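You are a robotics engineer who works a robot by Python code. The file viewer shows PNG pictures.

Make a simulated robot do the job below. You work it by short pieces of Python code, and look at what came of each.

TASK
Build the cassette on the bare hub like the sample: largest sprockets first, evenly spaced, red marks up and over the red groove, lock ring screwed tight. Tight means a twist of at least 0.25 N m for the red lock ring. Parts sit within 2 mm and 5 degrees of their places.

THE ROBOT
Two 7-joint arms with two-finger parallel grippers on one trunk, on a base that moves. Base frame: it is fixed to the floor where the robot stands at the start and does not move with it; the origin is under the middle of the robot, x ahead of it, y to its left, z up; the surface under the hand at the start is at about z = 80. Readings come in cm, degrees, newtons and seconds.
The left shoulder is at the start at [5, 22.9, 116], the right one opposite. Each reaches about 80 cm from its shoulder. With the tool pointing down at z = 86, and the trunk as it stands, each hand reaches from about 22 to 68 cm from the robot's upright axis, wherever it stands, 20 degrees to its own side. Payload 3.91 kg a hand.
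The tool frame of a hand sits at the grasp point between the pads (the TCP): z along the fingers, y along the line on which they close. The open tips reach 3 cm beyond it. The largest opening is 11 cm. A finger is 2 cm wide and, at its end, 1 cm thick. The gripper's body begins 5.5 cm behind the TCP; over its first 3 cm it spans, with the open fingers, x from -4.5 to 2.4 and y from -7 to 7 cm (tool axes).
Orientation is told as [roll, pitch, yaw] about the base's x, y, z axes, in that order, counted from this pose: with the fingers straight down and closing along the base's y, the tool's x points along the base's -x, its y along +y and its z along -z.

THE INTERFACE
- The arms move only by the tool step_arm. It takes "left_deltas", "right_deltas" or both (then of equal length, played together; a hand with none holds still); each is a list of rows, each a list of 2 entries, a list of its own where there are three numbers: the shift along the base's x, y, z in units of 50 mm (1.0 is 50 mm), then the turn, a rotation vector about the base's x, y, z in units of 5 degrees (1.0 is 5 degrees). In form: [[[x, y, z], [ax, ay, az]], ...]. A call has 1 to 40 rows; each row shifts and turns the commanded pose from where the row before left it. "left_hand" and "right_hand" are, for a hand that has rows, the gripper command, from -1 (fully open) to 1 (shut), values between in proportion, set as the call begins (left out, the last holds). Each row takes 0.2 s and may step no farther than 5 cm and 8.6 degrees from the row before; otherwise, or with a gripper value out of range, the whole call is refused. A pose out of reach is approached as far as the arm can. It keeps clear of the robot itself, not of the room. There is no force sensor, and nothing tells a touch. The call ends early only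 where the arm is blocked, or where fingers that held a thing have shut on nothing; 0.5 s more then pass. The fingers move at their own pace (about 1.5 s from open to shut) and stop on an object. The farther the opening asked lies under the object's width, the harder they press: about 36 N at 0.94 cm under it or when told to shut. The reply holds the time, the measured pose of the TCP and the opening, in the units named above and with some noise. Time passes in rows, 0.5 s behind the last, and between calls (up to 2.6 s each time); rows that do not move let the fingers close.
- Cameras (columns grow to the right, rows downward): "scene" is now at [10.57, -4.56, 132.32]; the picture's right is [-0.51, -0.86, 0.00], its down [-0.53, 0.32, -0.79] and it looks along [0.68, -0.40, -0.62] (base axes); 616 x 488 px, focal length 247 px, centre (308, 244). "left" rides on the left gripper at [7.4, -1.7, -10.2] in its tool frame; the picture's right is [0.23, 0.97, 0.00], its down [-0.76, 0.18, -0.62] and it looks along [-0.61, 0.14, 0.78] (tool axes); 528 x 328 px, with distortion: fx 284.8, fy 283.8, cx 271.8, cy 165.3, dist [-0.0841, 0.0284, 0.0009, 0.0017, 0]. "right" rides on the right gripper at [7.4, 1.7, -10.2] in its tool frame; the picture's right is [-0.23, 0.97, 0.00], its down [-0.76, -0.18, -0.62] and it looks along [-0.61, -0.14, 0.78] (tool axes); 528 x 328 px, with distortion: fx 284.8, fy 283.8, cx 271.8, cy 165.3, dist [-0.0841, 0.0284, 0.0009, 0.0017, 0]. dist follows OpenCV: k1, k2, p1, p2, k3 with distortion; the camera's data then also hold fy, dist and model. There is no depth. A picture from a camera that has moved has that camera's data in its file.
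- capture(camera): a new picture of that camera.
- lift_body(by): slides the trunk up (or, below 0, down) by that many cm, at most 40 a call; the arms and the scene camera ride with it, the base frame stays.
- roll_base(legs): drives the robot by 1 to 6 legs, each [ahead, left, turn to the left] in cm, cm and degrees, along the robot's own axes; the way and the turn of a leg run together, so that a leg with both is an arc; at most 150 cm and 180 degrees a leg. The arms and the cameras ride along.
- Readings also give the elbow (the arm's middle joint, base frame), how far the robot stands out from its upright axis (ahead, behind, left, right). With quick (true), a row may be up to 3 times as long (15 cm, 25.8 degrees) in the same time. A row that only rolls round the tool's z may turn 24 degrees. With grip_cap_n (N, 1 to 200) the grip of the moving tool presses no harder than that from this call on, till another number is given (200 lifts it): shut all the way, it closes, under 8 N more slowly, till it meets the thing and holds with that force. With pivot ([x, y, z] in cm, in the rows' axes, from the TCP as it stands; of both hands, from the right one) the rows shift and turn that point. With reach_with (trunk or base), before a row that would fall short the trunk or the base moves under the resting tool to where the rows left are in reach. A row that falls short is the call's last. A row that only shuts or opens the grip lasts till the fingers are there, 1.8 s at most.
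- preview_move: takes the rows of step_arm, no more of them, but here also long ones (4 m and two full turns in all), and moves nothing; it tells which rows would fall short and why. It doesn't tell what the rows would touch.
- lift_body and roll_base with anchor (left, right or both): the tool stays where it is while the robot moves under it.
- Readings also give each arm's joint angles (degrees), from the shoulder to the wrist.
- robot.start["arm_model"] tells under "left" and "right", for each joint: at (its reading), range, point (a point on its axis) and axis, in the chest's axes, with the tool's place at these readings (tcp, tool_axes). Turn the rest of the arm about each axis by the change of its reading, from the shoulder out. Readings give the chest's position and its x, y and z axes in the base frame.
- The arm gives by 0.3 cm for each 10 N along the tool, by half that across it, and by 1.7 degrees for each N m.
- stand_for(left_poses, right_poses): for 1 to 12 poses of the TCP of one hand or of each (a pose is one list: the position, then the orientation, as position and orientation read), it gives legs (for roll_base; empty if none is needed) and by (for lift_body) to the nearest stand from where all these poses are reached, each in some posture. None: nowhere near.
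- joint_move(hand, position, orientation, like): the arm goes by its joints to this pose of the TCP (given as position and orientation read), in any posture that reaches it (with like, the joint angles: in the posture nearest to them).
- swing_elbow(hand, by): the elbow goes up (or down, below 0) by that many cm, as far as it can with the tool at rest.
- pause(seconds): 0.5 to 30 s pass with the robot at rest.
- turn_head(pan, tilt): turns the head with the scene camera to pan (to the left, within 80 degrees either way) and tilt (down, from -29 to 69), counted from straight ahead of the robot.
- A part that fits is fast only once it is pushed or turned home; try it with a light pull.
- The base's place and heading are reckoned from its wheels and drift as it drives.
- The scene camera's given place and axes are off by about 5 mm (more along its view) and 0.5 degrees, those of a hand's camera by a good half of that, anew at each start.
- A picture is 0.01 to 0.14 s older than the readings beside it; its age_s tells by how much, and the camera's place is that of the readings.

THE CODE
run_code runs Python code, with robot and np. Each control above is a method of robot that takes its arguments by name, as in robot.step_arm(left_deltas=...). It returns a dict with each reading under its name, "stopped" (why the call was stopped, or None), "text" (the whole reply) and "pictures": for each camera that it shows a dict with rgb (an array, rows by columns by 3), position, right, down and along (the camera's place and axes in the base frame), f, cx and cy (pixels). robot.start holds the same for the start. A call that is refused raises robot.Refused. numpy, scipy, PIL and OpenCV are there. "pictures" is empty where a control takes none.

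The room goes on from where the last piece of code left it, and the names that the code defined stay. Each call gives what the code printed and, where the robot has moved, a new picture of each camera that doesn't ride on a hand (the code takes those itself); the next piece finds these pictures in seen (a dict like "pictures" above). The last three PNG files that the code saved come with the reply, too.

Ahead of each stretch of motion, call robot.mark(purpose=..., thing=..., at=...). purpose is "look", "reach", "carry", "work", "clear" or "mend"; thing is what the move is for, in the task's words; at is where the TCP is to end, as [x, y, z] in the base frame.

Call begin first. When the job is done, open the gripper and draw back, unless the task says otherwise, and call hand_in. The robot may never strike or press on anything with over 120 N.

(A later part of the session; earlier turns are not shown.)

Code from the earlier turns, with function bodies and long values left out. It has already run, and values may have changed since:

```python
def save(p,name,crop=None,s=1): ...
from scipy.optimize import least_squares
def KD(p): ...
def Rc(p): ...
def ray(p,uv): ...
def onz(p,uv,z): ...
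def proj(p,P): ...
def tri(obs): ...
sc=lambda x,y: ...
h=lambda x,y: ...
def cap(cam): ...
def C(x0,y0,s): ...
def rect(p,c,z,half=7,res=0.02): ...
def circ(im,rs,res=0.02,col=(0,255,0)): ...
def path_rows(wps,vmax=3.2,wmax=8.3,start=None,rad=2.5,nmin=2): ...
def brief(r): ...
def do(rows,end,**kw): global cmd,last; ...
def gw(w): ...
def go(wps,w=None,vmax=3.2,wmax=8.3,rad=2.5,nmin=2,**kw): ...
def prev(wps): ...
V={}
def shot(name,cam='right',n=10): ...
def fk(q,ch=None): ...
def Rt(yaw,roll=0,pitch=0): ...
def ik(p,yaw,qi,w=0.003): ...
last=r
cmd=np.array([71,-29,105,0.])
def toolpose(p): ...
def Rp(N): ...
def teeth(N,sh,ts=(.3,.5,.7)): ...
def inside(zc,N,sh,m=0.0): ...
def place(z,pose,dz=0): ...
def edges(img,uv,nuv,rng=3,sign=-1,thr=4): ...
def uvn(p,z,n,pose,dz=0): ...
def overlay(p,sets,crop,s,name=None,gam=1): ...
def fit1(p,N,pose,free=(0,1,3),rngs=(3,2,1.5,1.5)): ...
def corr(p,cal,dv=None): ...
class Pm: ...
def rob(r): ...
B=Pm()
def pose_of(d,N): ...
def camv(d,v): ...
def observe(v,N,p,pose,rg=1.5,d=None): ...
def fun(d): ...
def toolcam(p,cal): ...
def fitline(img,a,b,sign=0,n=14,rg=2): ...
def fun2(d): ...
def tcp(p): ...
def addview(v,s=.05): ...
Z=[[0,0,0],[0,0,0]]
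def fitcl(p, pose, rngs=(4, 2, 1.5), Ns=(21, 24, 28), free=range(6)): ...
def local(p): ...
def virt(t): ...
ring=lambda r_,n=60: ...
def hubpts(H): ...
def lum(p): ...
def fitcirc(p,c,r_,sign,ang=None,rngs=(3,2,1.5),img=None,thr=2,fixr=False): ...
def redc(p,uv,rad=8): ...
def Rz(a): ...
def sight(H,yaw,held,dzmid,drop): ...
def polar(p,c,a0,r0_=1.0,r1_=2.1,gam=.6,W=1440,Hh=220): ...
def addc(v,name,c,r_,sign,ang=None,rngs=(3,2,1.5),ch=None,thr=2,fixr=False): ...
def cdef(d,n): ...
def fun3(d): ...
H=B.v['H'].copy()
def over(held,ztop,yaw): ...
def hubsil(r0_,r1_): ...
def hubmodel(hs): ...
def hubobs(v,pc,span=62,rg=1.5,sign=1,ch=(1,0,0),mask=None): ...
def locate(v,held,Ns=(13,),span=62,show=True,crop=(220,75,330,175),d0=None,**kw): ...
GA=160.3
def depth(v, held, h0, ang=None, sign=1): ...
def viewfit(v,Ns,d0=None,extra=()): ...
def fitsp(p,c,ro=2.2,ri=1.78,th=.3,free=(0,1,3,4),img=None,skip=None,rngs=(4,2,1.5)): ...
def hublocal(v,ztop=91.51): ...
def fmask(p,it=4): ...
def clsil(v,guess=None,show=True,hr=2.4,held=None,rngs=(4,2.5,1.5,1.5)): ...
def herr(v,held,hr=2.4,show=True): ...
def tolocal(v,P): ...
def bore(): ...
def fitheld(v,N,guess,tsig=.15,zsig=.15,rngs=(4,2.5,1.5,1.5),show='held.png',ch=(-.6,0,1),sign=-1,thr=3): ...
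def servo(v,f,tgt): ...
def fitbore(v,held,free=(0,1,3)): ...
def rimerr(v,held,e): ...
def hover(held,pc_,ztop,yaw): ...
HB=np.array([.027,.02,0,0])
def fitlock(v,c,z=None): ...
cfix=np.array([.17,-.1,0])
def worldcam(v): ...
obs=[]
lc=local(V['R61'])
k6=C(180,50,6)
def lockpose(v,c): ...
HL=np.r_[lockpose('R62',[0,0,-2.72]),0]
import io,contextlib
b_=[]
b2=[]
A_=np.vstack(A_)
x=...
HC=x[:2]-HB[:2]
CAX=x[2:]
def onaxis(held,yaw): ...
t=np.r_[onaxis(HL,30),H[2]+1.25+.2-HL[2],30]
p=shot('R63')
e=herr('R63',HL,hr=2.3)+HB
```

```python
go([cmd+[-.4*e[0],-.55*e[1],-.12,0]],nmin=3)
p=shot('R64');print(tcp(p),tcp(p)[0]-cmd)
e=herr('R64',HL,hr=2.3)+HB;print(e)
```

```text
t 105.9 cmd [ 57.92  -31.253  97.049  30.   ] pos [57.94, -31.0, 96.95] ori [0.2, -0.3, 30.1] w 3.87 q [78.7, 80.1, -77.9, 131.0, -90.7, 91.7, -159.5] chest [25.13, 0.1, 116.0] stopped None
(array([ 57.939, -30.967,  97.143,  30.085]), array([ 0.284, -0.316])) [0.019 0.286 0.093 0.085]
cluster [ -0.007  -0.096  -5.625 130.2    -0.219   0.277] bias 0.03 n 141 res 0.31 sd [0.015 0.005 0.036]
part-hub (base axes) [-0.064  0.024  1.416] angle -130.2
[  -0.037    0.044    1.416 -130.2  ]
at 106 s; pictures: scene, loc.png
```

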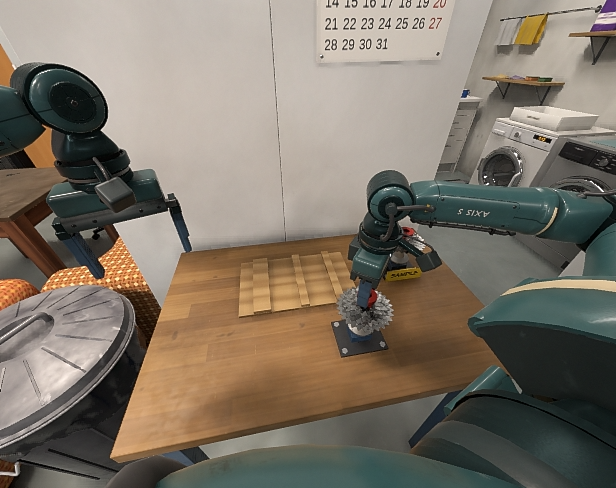

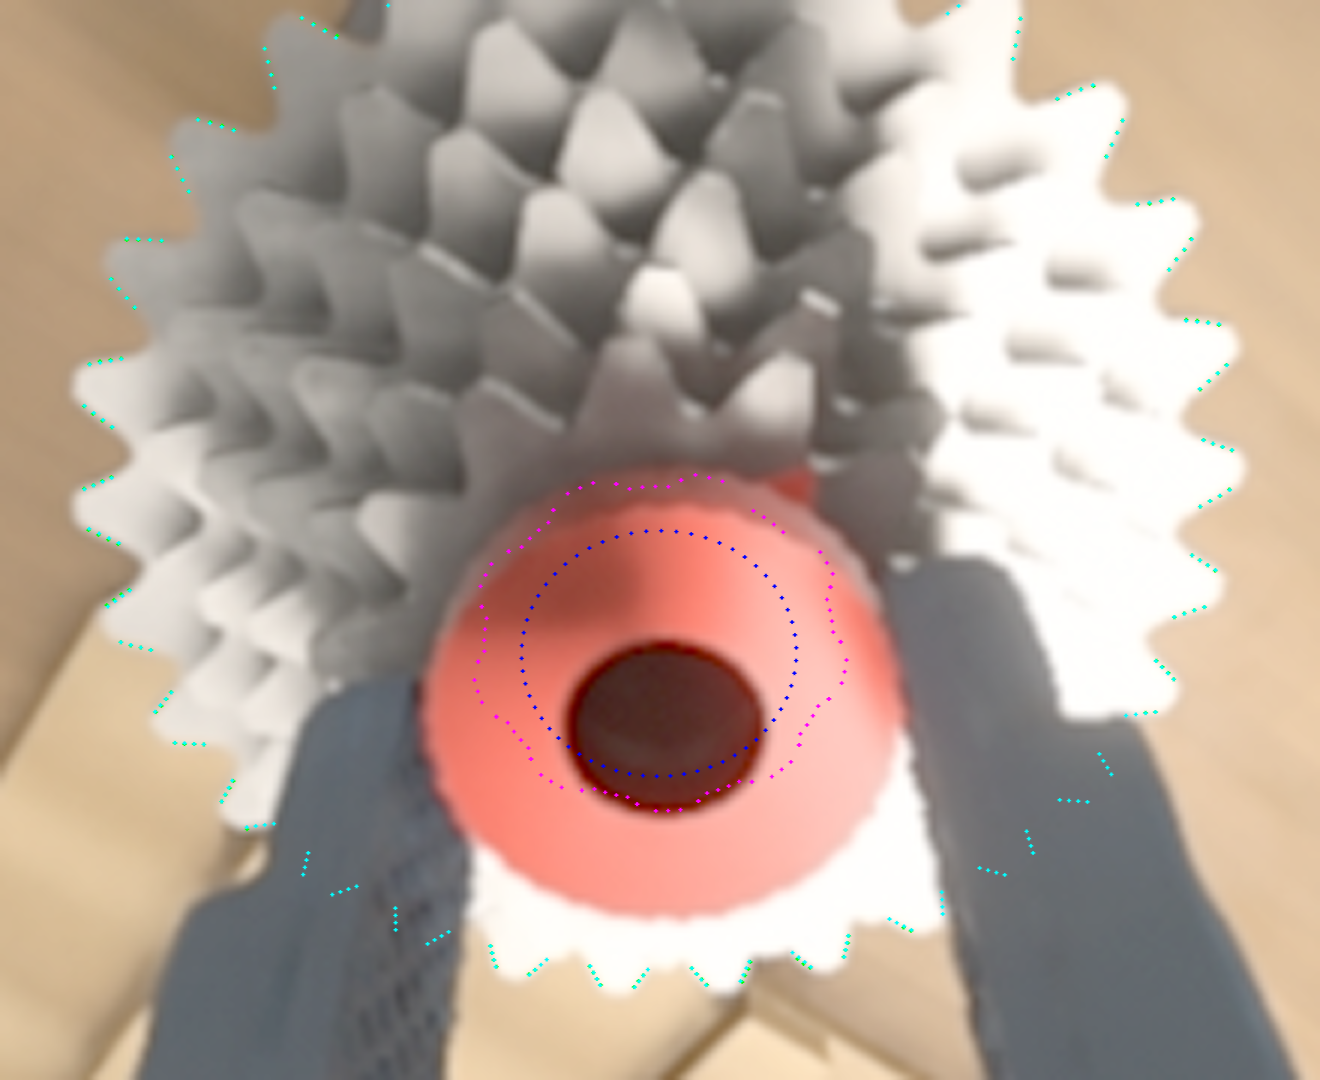

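```python
go([cmd+[.0,-.03,-.08,0],cmd+[-.01,-.03,-.5,0]],vmax=.25,rad=.03)
p=shot('R65');print(tcp(p),tcp(p)[0]-cmd);lockpose('R65',HL)
e=herr('R65',HL,hr=2.3)+HB;print(e)
```

```text
t 107.1 cmd [ 57.91  -31.283  96.549  30.   ] pos [57.89, -31.06, 96.79] ori [0.0, -0.2, 30.1] w 3.87 q [78.4, 80.1, -78.0, 130.9, -91.2, 91.4, -159.6] chest [25.09, 0.12, 116.01] stopped None
(array([ 57.803, -31.018,  96.999,  30.121]), array([ 0.074, -0.165])) [-0.107  0.265  0.45   0.121]
ring [-0.033 -0.039 -2.758] r 2.002 0.863 0.15 0.07
cluster [ -0.016  -0.034  -5.423 130.185  -0.042   0.2  ] bias 0.01 n 141 res 0.28 sd [0.015 0.005 0.035]
part-hub (base axes) [-0.026 -0.021  1.214] angle -130.18
[   0.001   -0.001    1.214 -130.185]
at 107 s; pictures: scene, loc.png
```

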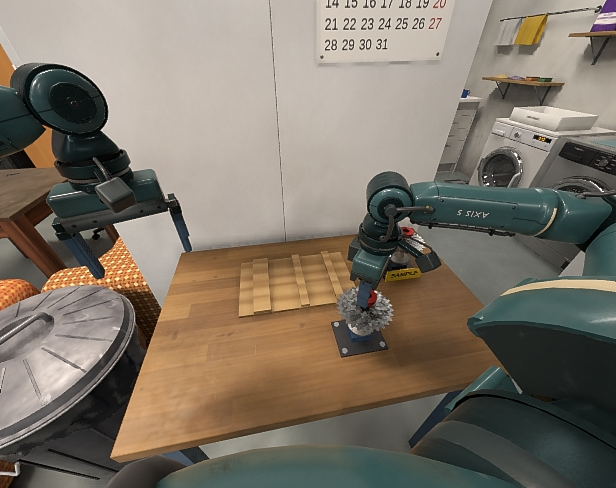

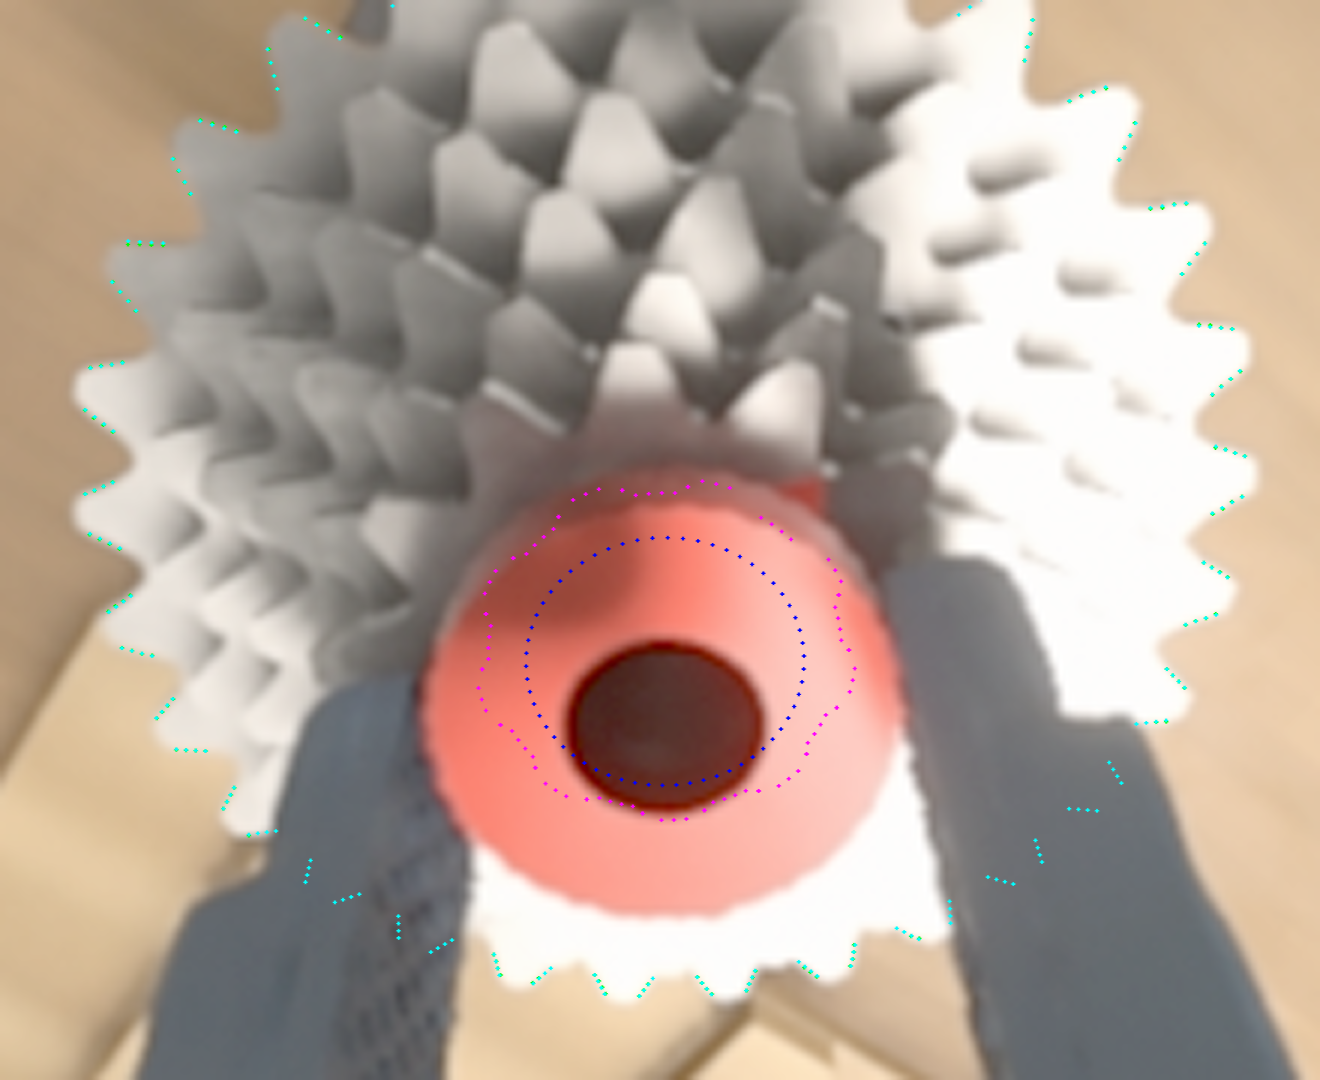

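```python
robot.mark(purpose="work",thing="red lock ring, screwed tight",at=[57.7,-31.3,96.4])
HC=HC+[.045,-.07]
def screw(dyaw,dz,held,wmax=8.3,**kw):
    n=2
    while True:
        v=np.minimum(1,np.minimum(np.arange(1,n+1),np.arange(n,0,-1))/2.0)
        if v.sum()*wmax>=abs(dyaw): break
        n+=1
    u=np.r_[0,np.cumsum(v)]/v.sum();d0=cmd[:2]-onaxis(held,cmd[3])
    Q=np.array([np.r_[onaxis(held,cmd[3]+dyaw*s)+d0*(1-s),cmd[2]+dz*s,cmd[3]+dyaw*s] for s in u])
    return do([[(e[:3]/5).tolist(),[0,0,float(e[3]/5)]] for e in np.diff(Q,axis=0)],Q[-1],**kw)
def knurl(v,c):
    lc=local(V[v]);an=np.arange(125,212,.5);n=np.exp(1j*np.radians(an));uv,m=uvn(lc,2.0*n,n,[*c[:3],0])
    a=V[v]['f32'];e,ok,b=edges(a[...,0],uv,m,2,-1,2);r=np.linalg.norm(onz(lc,e,c[2])[:,:2]-c[:2],axis=1)
    r=r[ok]-np.polyval(np.polyfit(an[ok]-168,r[ok],3),an[ok]-168);an=an[ok]
    A=[(abs(np.mean(r*np.exp(1j*N*np.radians(an)))),N) for N in range(24,64)];N=max(A)[1]
    return N,round(max(A)[0],4),round(np.angle(np.mean(r*np.exp(1j*N*np.radians(an-168))),deg=True)/N,2)
def status(v):
    p=shot(v);t=tcp(p);print('lag',t[0]-cmd,'tilt',t[1]);c=lockpose(v,HL)
    top,ps=clsil(v,held=HL,hr=2.3);print('ring-hub',Rz(t[0][3])@(HL[:3]-top)+HB[:3],'seen yaw lag',round(GA-ps[3]-cmd[3],2),'knurl',knurl(v,HL))
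print(knurl('R62',HL),knurl('R65',HL))
screw(-160,0,HL);status('R66')
```

```text
(36, np.float64(0.006), np.float64(4.45)) (36, np.float64(0.005), np.float64(4.55))
t 111.7 cmd [  57.564  -31.486   96.549 -130.   ] pos [57.63, -31.37, 96.68] ori [0.0, 0.4, -129.7] w 3.87 q [77.2, 81.1, -76.9, 131.5, -91.3, 91.2, -0.2] chest [25.12, 0.14, 115.98] stopped None
lag [-0.024  0.126  0.269  0.255] tilt [0.166 0.362]
ring [-0.036 -0.039 -2.747] r 1.985 0.876 0.13 0.07
cluster [ -0.039  -0.044  -5.381 290.05    0.119  -0.12 ] bias -0.02 n 128 res 0.35 sd [0.015 0.005 0.035]
ring-hub [0.035 0.014 1.171] seen yaw lag 0.25 knurl (63, np.float64(0.0), np.float64(1.86))
at 112 s; pictures: scene, loc.png
```

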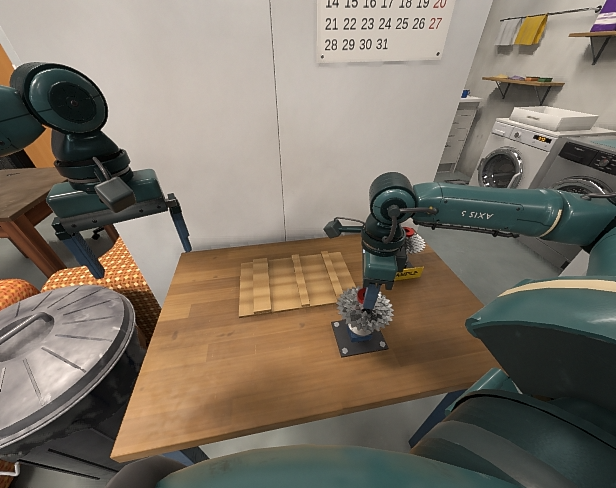

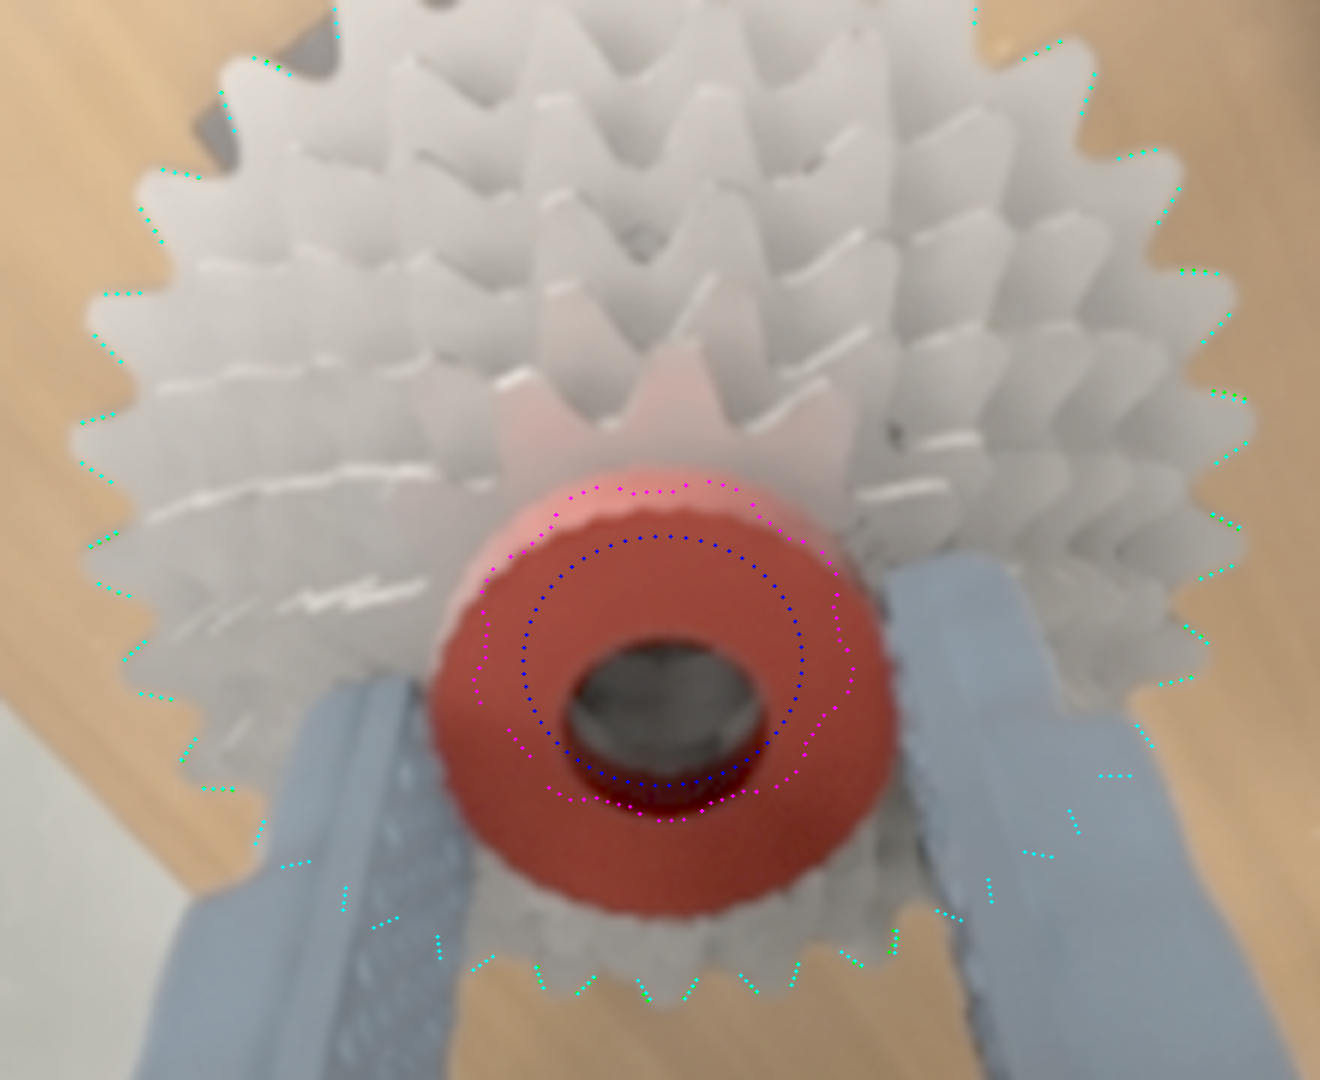

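```python
def knurl(v,c,N=36):
    lc=local(V[v]);out=[]
    for an in(np.arange(125,212,.5),np.arange(-50,27,.5)):
        n=np.exp(1j*np.radians(an));uv,m=uvn(lc,2.0*n,n,[*c[:3],0])
        e,ok,b=edges(V[v]['f32']@np.array([.3,.59,.11]),uv,m,2,0,1.5)
        if ok.sum()<60: out.append(None);continue
        r=np.linalg.norm(onz(lc,e,c[2])[:,:2]-c[:2],axis=1);a0=an.mean()
        r=np.clip(r[ok]-np.polyval(np.polyfit(an[ok]-a0,r[ok],3),an[ok]-a0),-.03,.03);zz=np.mean(r*np.exp(1j*N*np.radians(an[ok])))
        out.append((float(round(abs(zz),4)),float(round(np.angle(zz,deg=True)/N,2))))
    return out
for v in('R62','R65','R66'): print(knurl(v,HL))
screw(-165,-.05,HL);status('R67')
```

```text
[(0.0066, 2.47), (0.0047, 3.67)]
[(0.0063, 2.65), (0.0046, 2.32)]
[(0.0064, 2.54), (0.0068, 2.01)]
t 116.3 cmd [  57.769  -31.126   96.499 -295.   ] pos [57.85, -31.1, 96.7] ori [-0.1, 0.3, 64.8] w 3.86 q [78.6, 79.8, -78.6, 131.0, -91.4, 91.7, 166.2] chest [25.12, 0.11, 116.03] stopped None
lag [ 0.165  0.201  0.331 -0.256] tilt [-0.054  0.242]
ring [-0.007 -0.046 -2.804] r 1.995 0.868 0.16 0.06
cluster [ -0.006  -0.042  -5.304 455.361  -0.092  -0.13 ] bias 0.01 n 137 res 0.23 sd [0.015 0.005 0.035]
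ring-hub [ 0.01  -0.009  1.095] seen yaw lag -0.06 knurl [(0.0066, 3.07), (0.0042, 3.37)]
at 116 s; pictures: scene, loc.png
```

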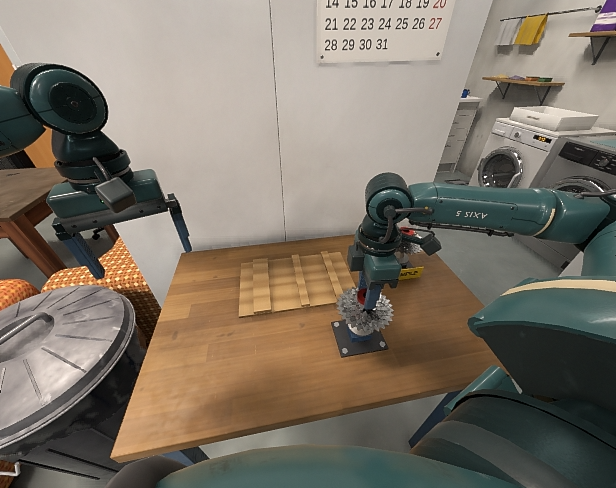

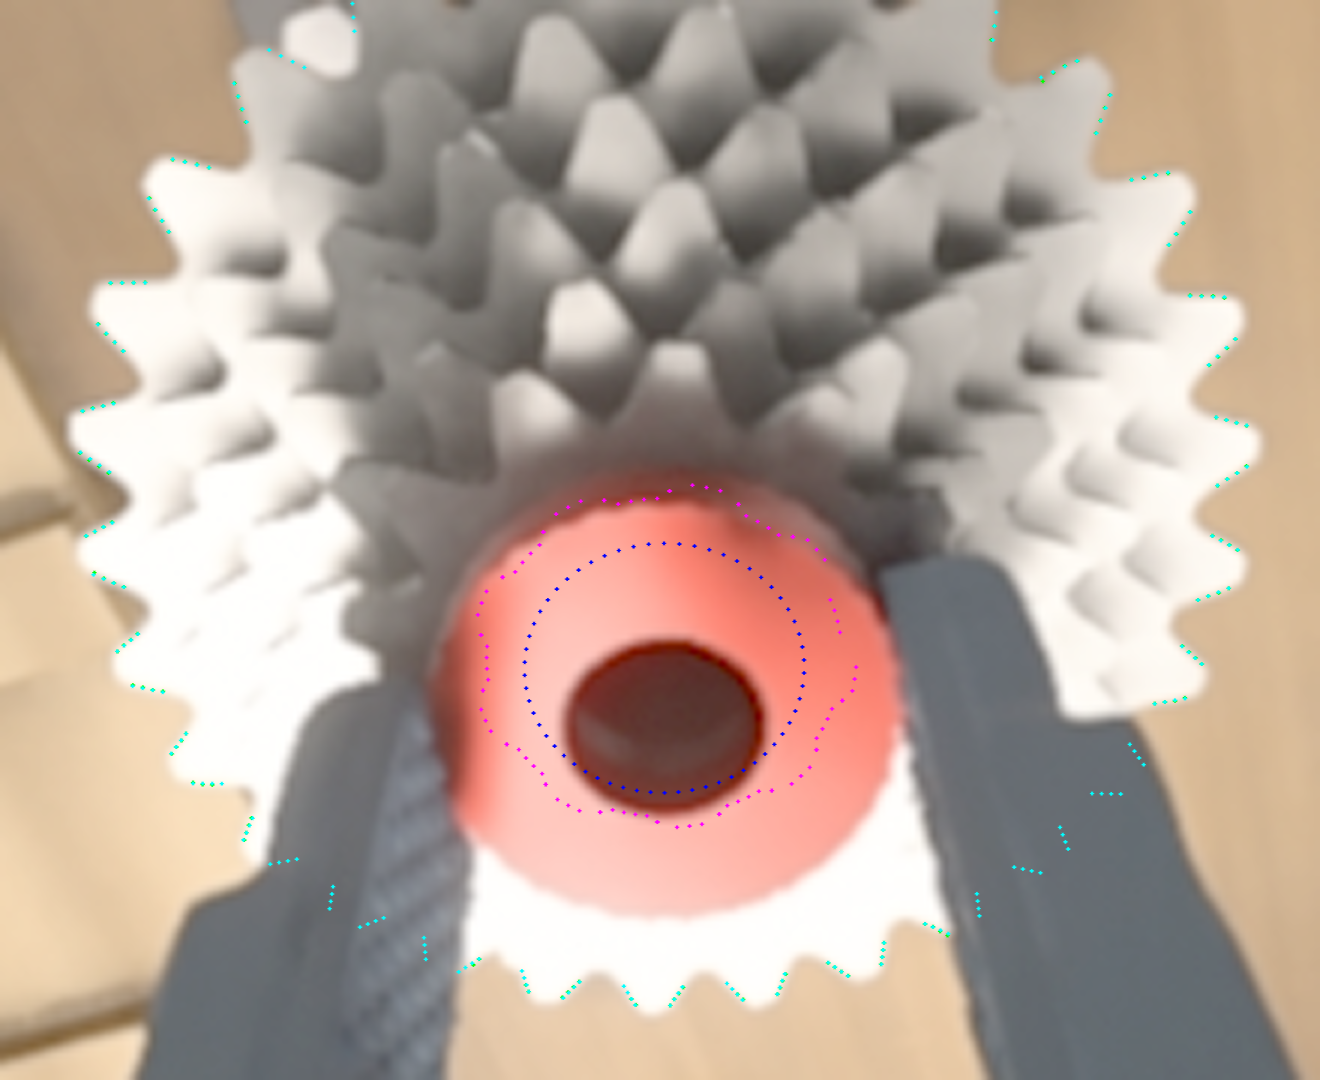

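```python
go([cmd+[0,0,.45,0]],vmax=.4)
status('R68')
```

```text
t 116.9 cmd [  57.769  -31.126   96.949 -295.   ] pos [57.86, -31.1, 96.7] ori [-0.1, 0.3, 64.8] w 3.86 q [78.7, 79.8, -78.5, 131.1, -91.4, 91.8, 166.3] chest [25.17, 0.07, 116.0] stopped None
lag [ 0.16   0.203 -0.12  -0.241] tilt [-0.036  0.246]
ring [-0.011 -0.045 -2.798] r 1.995 0.868 0.14 0.07
cluster [ -0.     -0.045  -5.315 455.478  -0.157  -0.158] bias 0.02 n 137 res 0.24 sd [0.015 0.005 0.035]
ring-hub [ 0.008 -0.014  1.105] seen yaw lag -0.18 knurl [(0.0069, 2.96), (0.0046, 3.44)]
at 117 s; pictures: scene, loc.png
```

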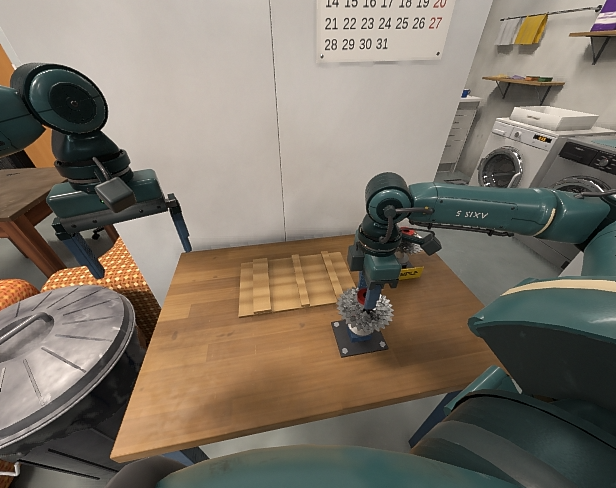

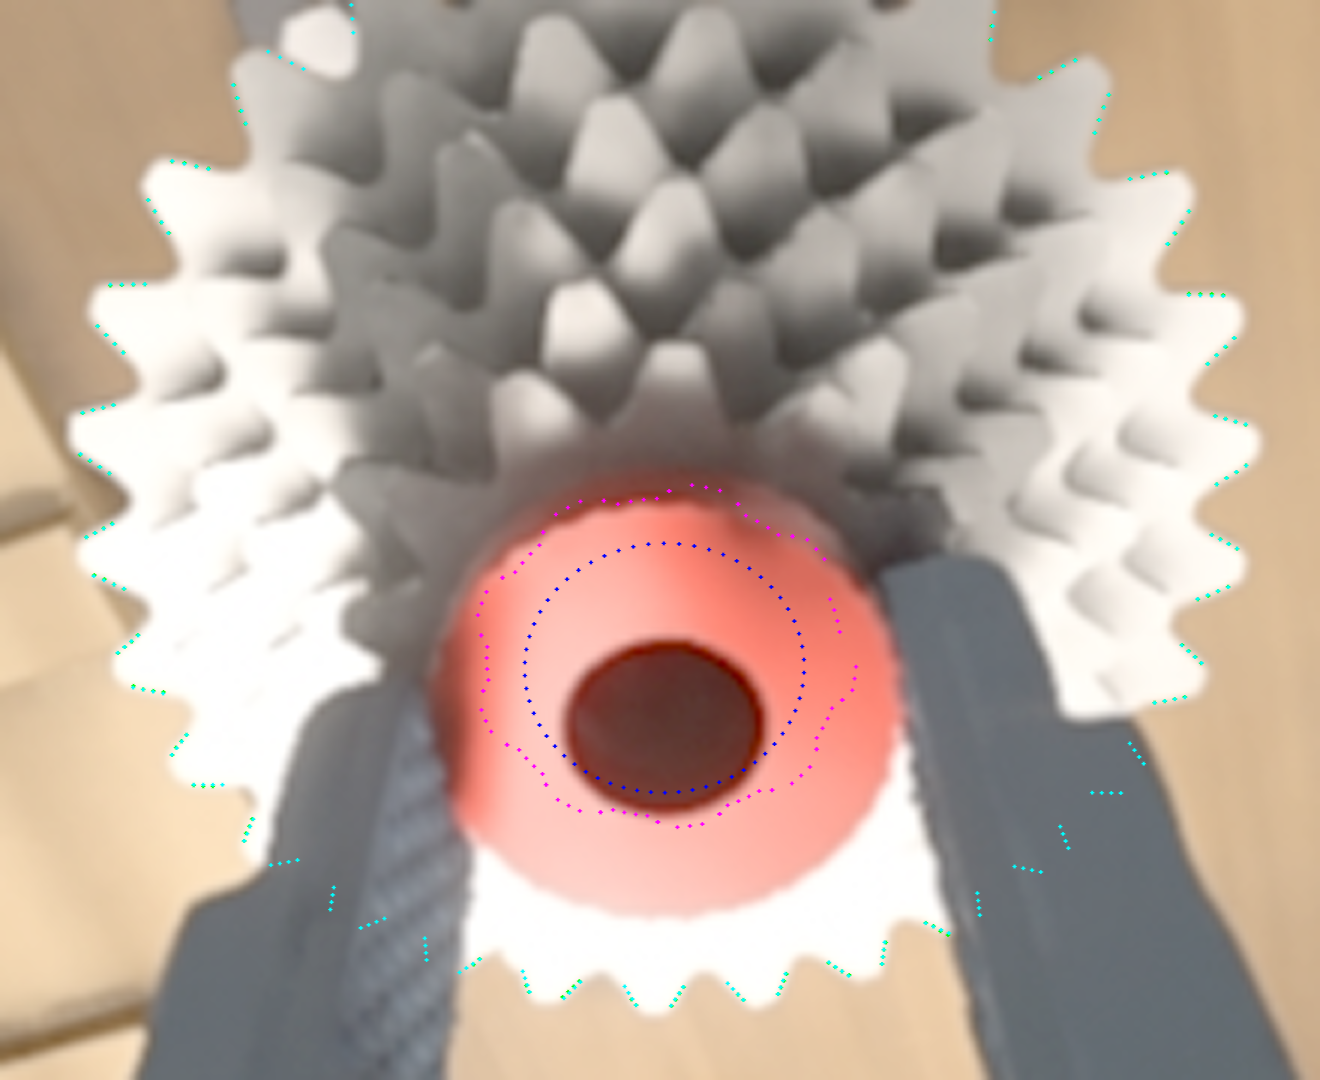

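```python
HC=np.array([57.67,-31.28])
def rollrows(dyaw,wmax):
    n=2
    while True:
        v=np.minimum(1,np.minimum(np.arange(1,n+1),np.arange(n,0,-1))/3.0)
        if v.sum()*wmax>=abs(dyaw): break
        n+=1
    return [[[0,0,0],[0,0,float(x)]] for x in v/v.sum()*dyaw/5]
def rewind(dyaw,z):
    d=np.r_[HC,z]-cmd[:3]
    return do([Z,[(d/5).tolist(),[0,0,0]]]+rollrows(dyaw,20),np.r_[HC,z,cmd[3]+dyaw],right_hand=gw(5.4))
def status(v,show=True):
    p=shot(v);t=tcp(p);lc=local(p);print('lag',t[0]-cmd,'tilt',t[1])
    top,ps=clsil(v,held=HL,hr=2.3,show=show)
    i=fitcirc(lc,[top[0],top[1],-2.75],.866,1,img=p['f32'][...,0],rngs=(4,2,1.5))
    P=lc['position'];d=i[0]-P;ax=top[:2]-(Rz(-t[0][3])@HB[:3])[:2]*.7;s_=((ax-P[:2])@d[:2])/(d[:2]@d[:2]);c=P+d*s_
    print('ring',c,'r',round(i[1]*s_,3),'over hub',round(c[2]-top[2],3),'seen yaw lag',round(GA-ps[3]-cmd[3],2),'knurl',knurl(v,c));return c,c[2]-top[2]
rewind(315,96.73);c,hh=status('R69')
```

```text
t 121.5 cmd [ 57.67 -31.28  96.73  20.  ] pos [57.62, -31.19, 96.76] ori [0.2, -0.1, 20.2] w 5.38 q [79.8, 80.5, -79.6, 131.1, -90.9, 91.1, -149.8] chest [25.13, 0.1, 115.99] stopped None
lag [0.25  0.22  0.174 0.271] tilt [ 0.234 -0.16 ]
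cluster [  0.158  -0.074  -5.386 140.06   -0.229   0.224] bias 0.04 n 147 res 0.29 sd [0.015 0.005 0.035]
ring [ 0.14  -0.077 -2.812] r 0.864 over hub 1.084 seen yaw lag 0.24 knurl [(0.005, -2.74), (0.0058, -2.68)]
at 122 s; pictures: scene, loc.png
```

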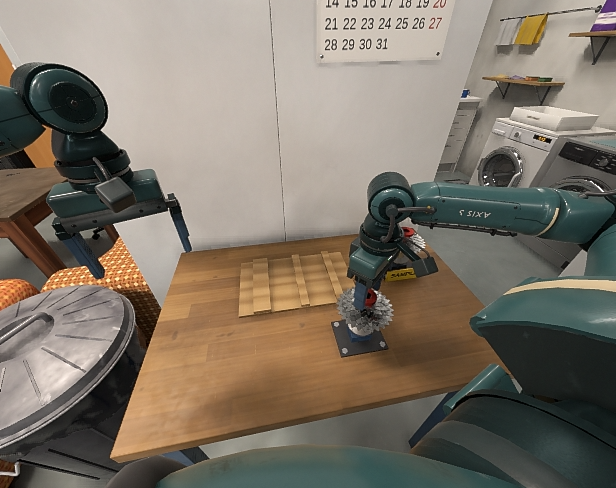

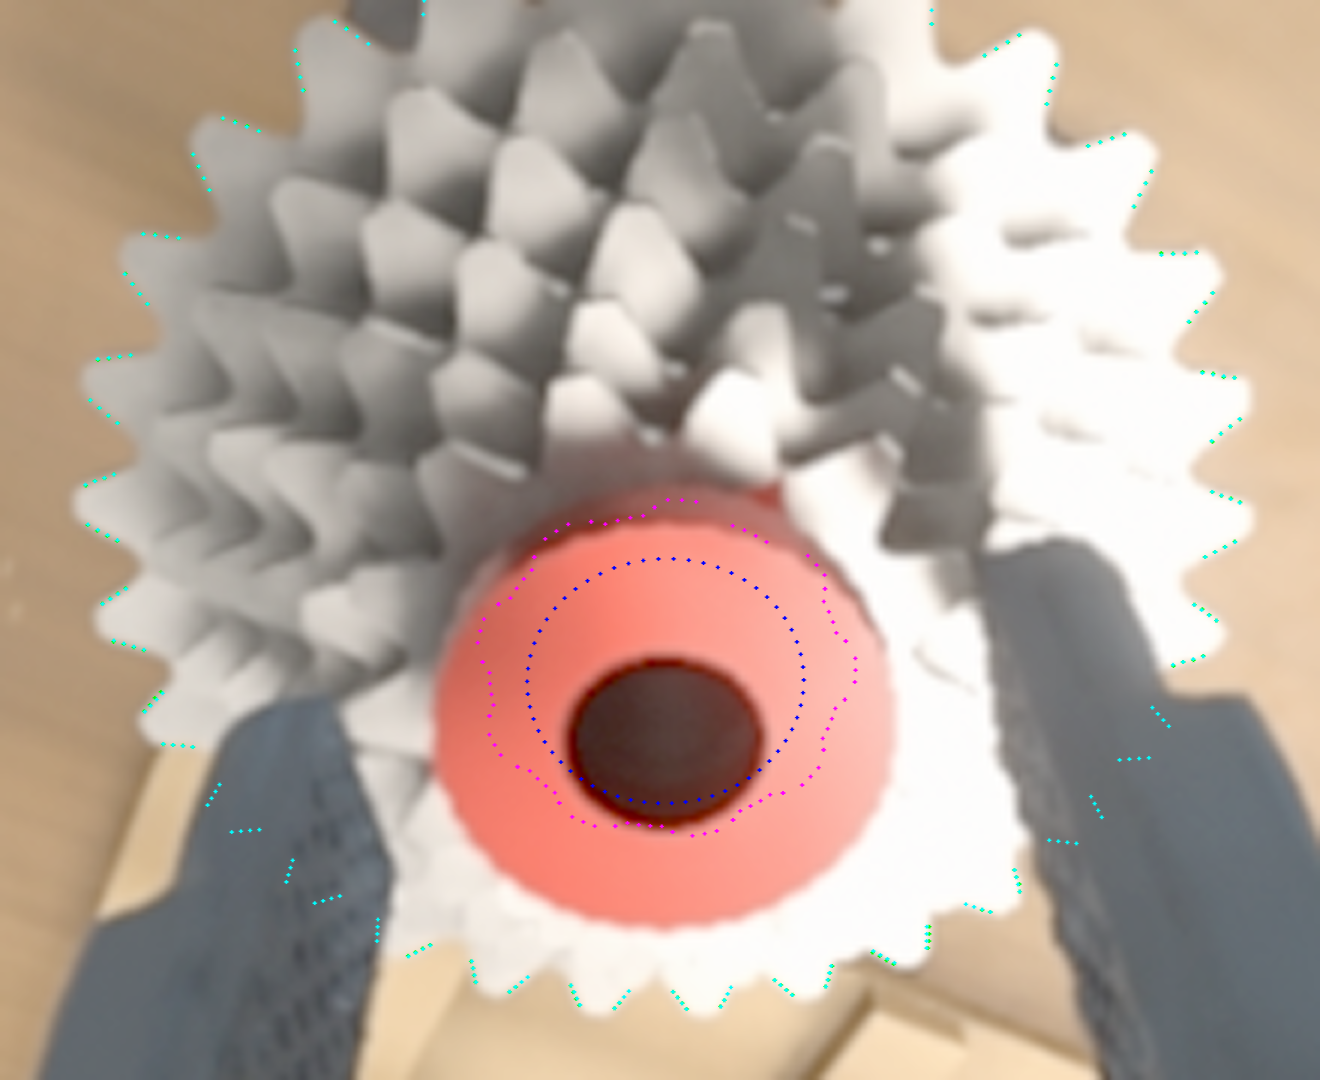

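```python
HL=np.r_[.15,-.04,-2.8,0]
def stroke(dyaw,dz,wmax=14,**kw):
    rows=([[[0,0,dz/5],[0,0,0]]] if dz else [])+rollrows(dyaw,wmax)
    return do(rows,cmd+[0,0,dz,dyaw],**kw)
do([Z],cmd,right_hand=gw(3.25))
stroke(-315,-.12);c,hh=status('R70')
```

```text
t 122.3 cmd [ 57.67 -31.28  96.73  20.  ] pos [57.76, -31.17, 96.76] ori [0.1, -0.1, 20.2] w 3.8 q [79.6, 80.4, -79.6, 131.1, -91.1, 91.1, -149.8] chest [25.14, 0.09, 115.99] stopped None
t 127.9 cmd [  57.67  -31.28   96.61 -295.  ] pos [57.8, -31.15, 96.59] ori [0.0, -0.1, 65.0] w 3.8 q [76.9, 80.4, -76.9, 131.2, -91.5, 91.4, 165.6] chest [25.16, 0.09, 115.98] stopped None
lag [-0.02   0.183  0.083 -0.117] tilt [-0.026 -0.092]
cluster [  0.157  -0.05   -5.176 455.183  -0.005   0.067] bias -0.0 n 139 res 0.25 sd [0.015 0.005 0.034]
ring [ 0.138 -0.041 -2.714] r 0.866 over hub 0.972 seen yaw lag 0.12 knurl [(0.0057, -2.81), (0.0076, -2.77)]
at 128 s; pictures: scene, loc.png
```

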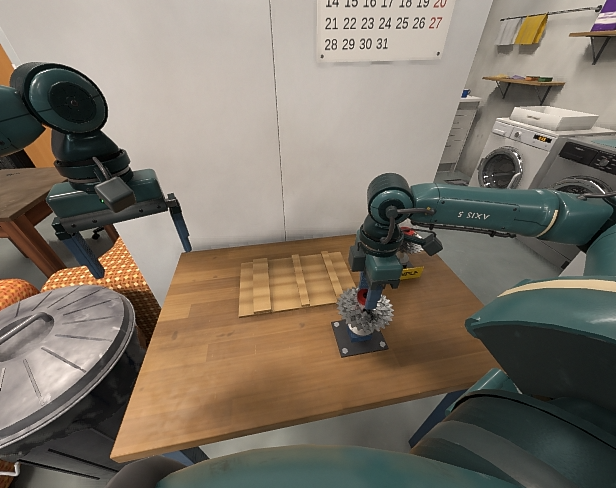

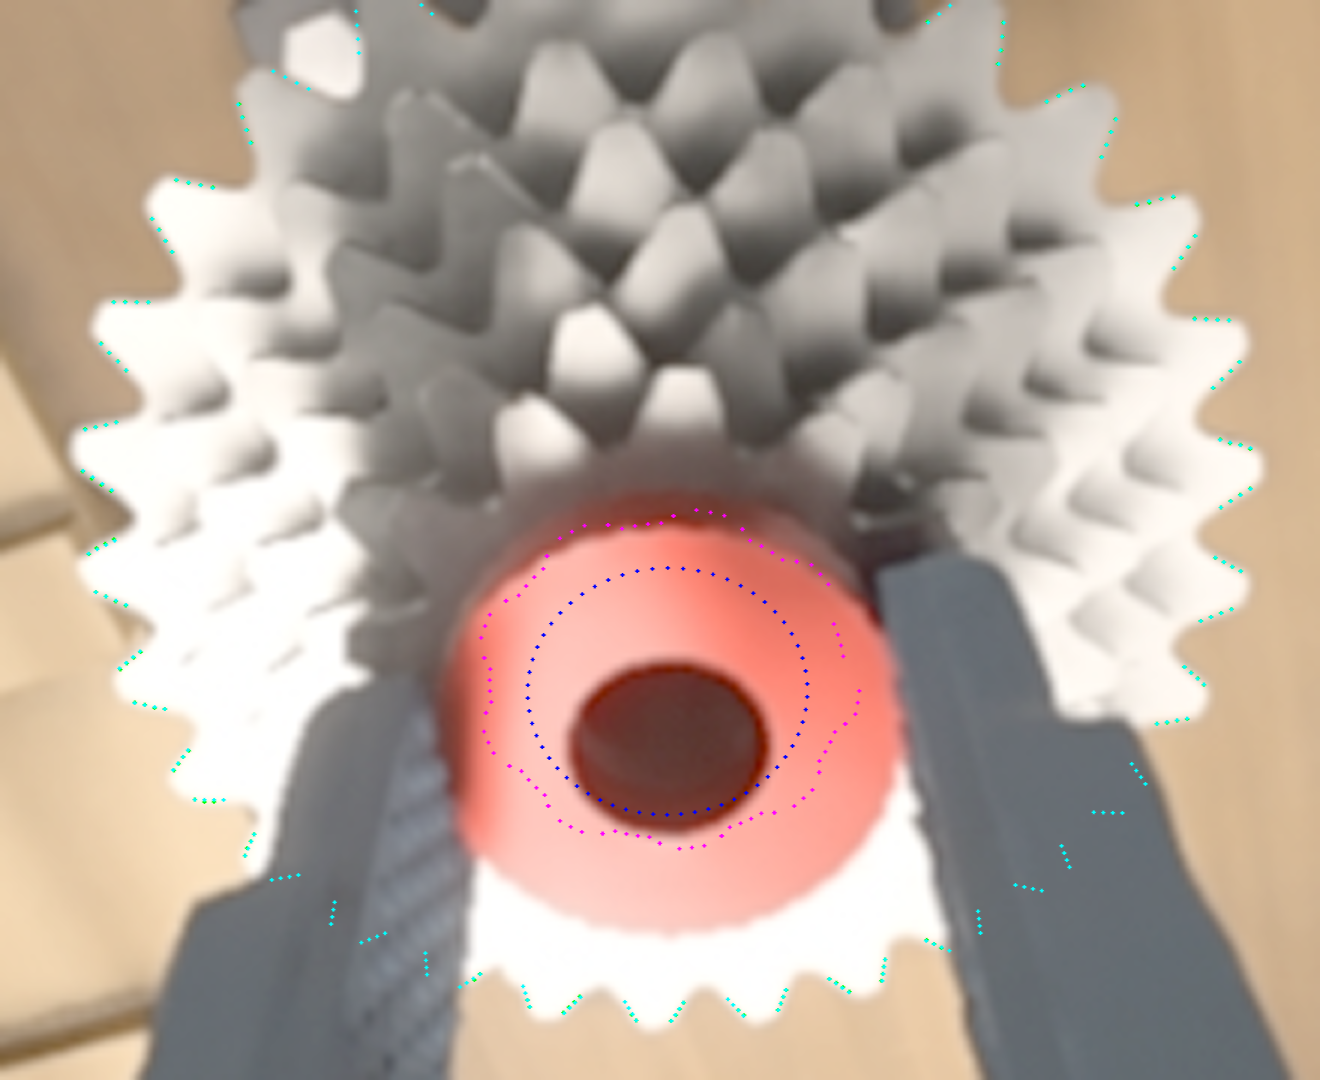

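```python
rewind(315,96.61);c,hh=status('R71',False)
assert np.abs(c-[.15,-.04,-2.76]).max()<.2
do([Z],cmd,right_hand=gw(3.25))
stroke(-315,-.12);c,hh=status('R72')
```

```text
t 132.7 cmd [ 57.67 -31.28  96.61  20.  ] pos [57.83, -31.12, 96.59] ori [0.3, -0.1, 19.7] w 5.4 q [78.0, 80.4, -78.0, 130.9, -91.2, 91.3, -149.5] chest [25.13, 0.1, 115.98] stopped None
lag [ 0.205  0.026  0.095 -0.304] tilt [ 0.242 -0.016]
cluster [  0.123   0.016  -5.244 140.536  -0.285   0.096] bias 0.0 n 143 res 0.21 sd [0.015 0.005 0.034]
ring [ 0.102  0.015 -2.765] r 0.864 over hub 0.989 seen yaw lag -0.24 knurl [(0.0058, 2.24), (0.0061, 2.37)]
t 133.9 cmd [ 57.67 -31.28  96.61  20.  ] pos [57.81, -31.07, 96.58] ori [0.4, -0.1, 19.7] w 3.88 q [78.0, 80.4, -78.0, 130.9, -91.2, 91.2, -149.5] chest [25.13, 0.1, 115.98] stopped None
t 139.5 cmd [  57.67  -31.28   96.49 -295.  ] pos [57.65, -31.18, 96.62] ori [0.1, -0.1, 64.6] w 3.88 q [78.0, 80.3, -78.3, 131.1, -91.5, 91.1, 165.9] chest [25.14, 0.12, 116.02] stopped None
lag [ 0.142  0.126 -0.012 -0.408] tilt [ 0.079 -0.082]
cluster [  0.117  -0.049  -5.109 455.606  -0.15    0.127] bias -0.03 n 141 res 0.3 sd [0.015 0.005 0.034]
ring [ 0.099 -0.038 -2.736] r 0.864 over hub 0.883 seen yaw lag -0.31 knurl [(0.0062, 2.41), (0.0076, 2.61)]
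at 139 s; pictures: scene, loc.png
```

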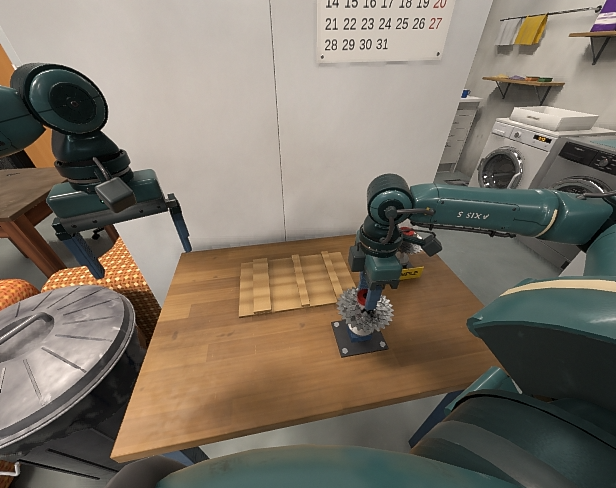

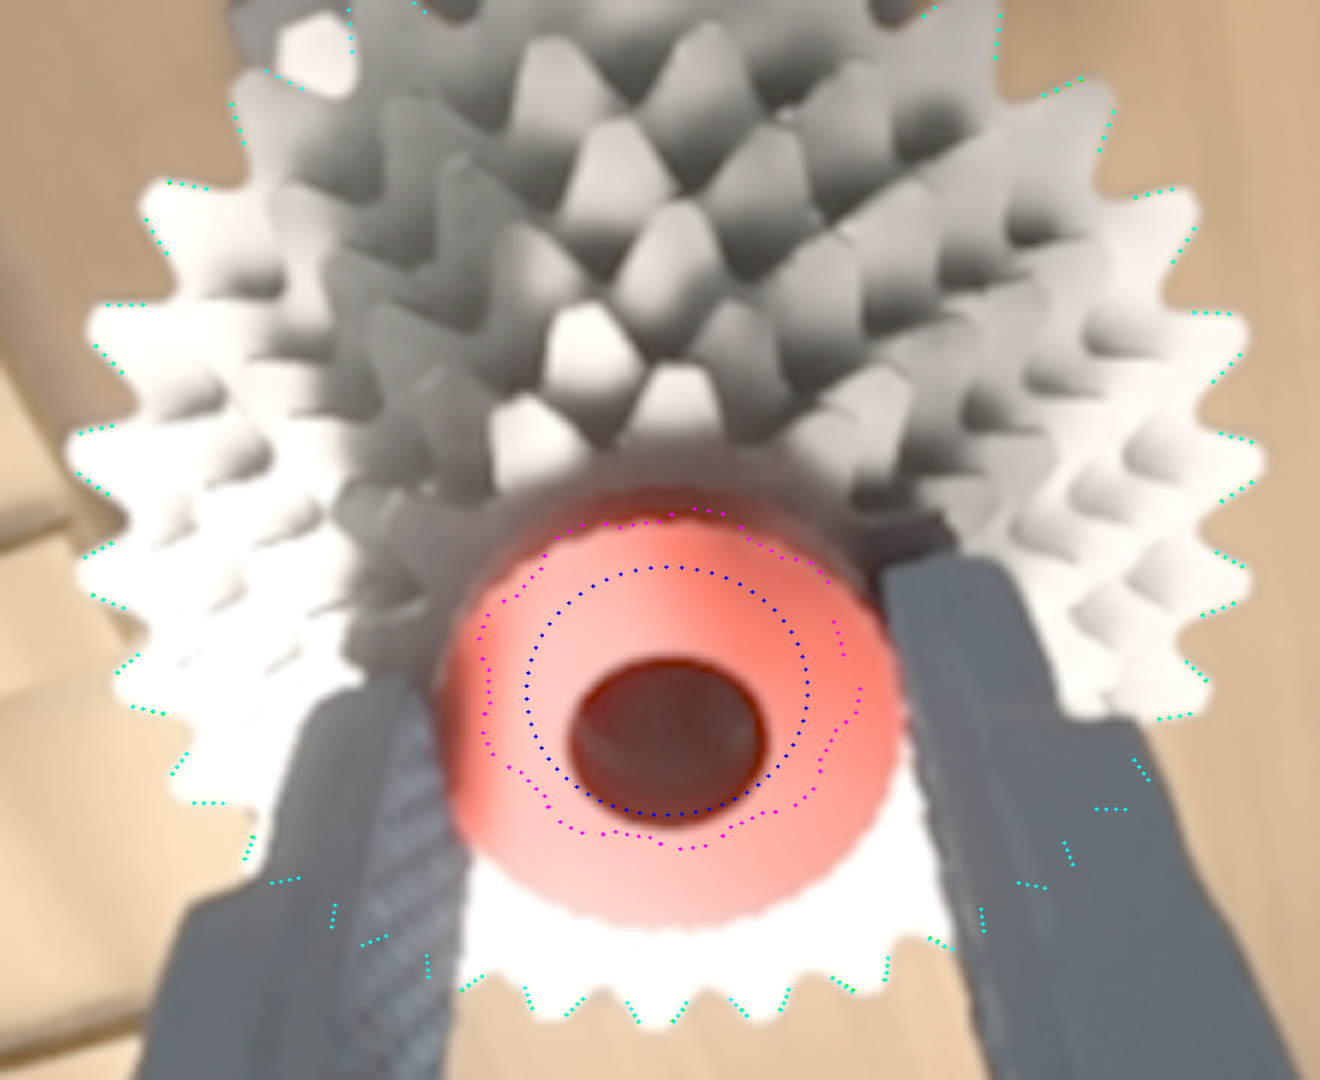

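```python
rewind(315,96.53);c,hh=status('R73',False)
assert np.abs(c-[.15,-.04,-2.78]).max()<.2
do([Z],cmd,right_hand=gw(3.25))
stroke(-200,-.10);c,hh=status('R74')
lag=(last['right_orientation'][2]-cmd[3]+180)%360-180
if lag<.5 and not last['stopped']:
    stroke(-115,0,10);c,hh=status('R75')
```

```text
t 144.2 cmd [ 57.67 -31.28  96.53  20.  ] pos [57.81, -31.08, 96.56] ori [-0.1, 0.2, 20.1] w 5.39 q [76.2, 79.9, -76.1, 131.1, -91.6, 92.0, -149.2] chest [25.13, 0.1, 115.98] stopped None
lag [0.159 0.223 0.084 0.088] tilt [-0.114  0.229]
cluster [  0.147  -0.136  -5.175 140.234   0.019  -0.156] bias -0.01 n 147 res 0.31 sd [0.015 0.005 0.034]
ring [ 0.119 -0.148 -2.796] r 0.865 over hub 0.889 seen yaw lag 0.07 knurl [(0.0059, -2.86), (0.006, -2.85)]
t 144.9 cmd [ 57.67 -31.28  96.53  20.  ] pos [57.85, -31.2, 96.64] ori [0.0, 0.0, 19.9] w 3.78 q [76.2, 80.1, -76.1, 131.1, -91.6, 91.8, -149.2] chest [25.13, 0.07, 115.98] stopped None
t 149.0 cmd [  57.67  -31.28   96.43 -180.  ] pos [57.81, -31.08, 96.52] ori [0.1, 0.0, 179.7] w 3.82 q [78.4, 80.4, -78.5, 131.3, -91.6, 91.3, 51.0] chest [25.11, 0.11, 115.94] stopped None
lag [-0.055  0.055  0.177 -0.412] tilt [0.157 0.296]
cluster [  0.117  -0.064  -5.133 340.725   0.041   0.081] bias 0.02 n 109 res 0.29 sd [0.016 0.005 0.035]
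ring [ 0.14  -0.042 -2.821] r 0.873 over hub 0.821 seen yaw lag -0.43 knurl [(0.0071, -2.76), (0.0064, -3.0)]
t 152.0 cmd [  57.67  -31.28   96.43 -295.  ] pos [57.84, -31.07, 96.48] ori [0.1, -0.1, 64.8] w 3.82 q [77.4, 80.3, -77.8, 131.1, -91.7, 91.1, 165.6] chest [25.14, 0.09, 116.03] stopped None
lag [ 0.128  0.192  0.128 -0.04 ] tilt [ 0.046 -0.075]
cluster [  0.14   -0.049  -5.073 455.306  -0.026   0.158] bias -0.0 n 139 res 0.19 sd [0.015 0.005 0.034]
ring [ 0.122 -0.04  -2.79 ] r 0.865 over hub 0.793 seen yaw lag -0.01 knurl [(0.0056, -2.86), (0.0032, -2.21)]
at 152 s; pictures: scene, loc.png
```

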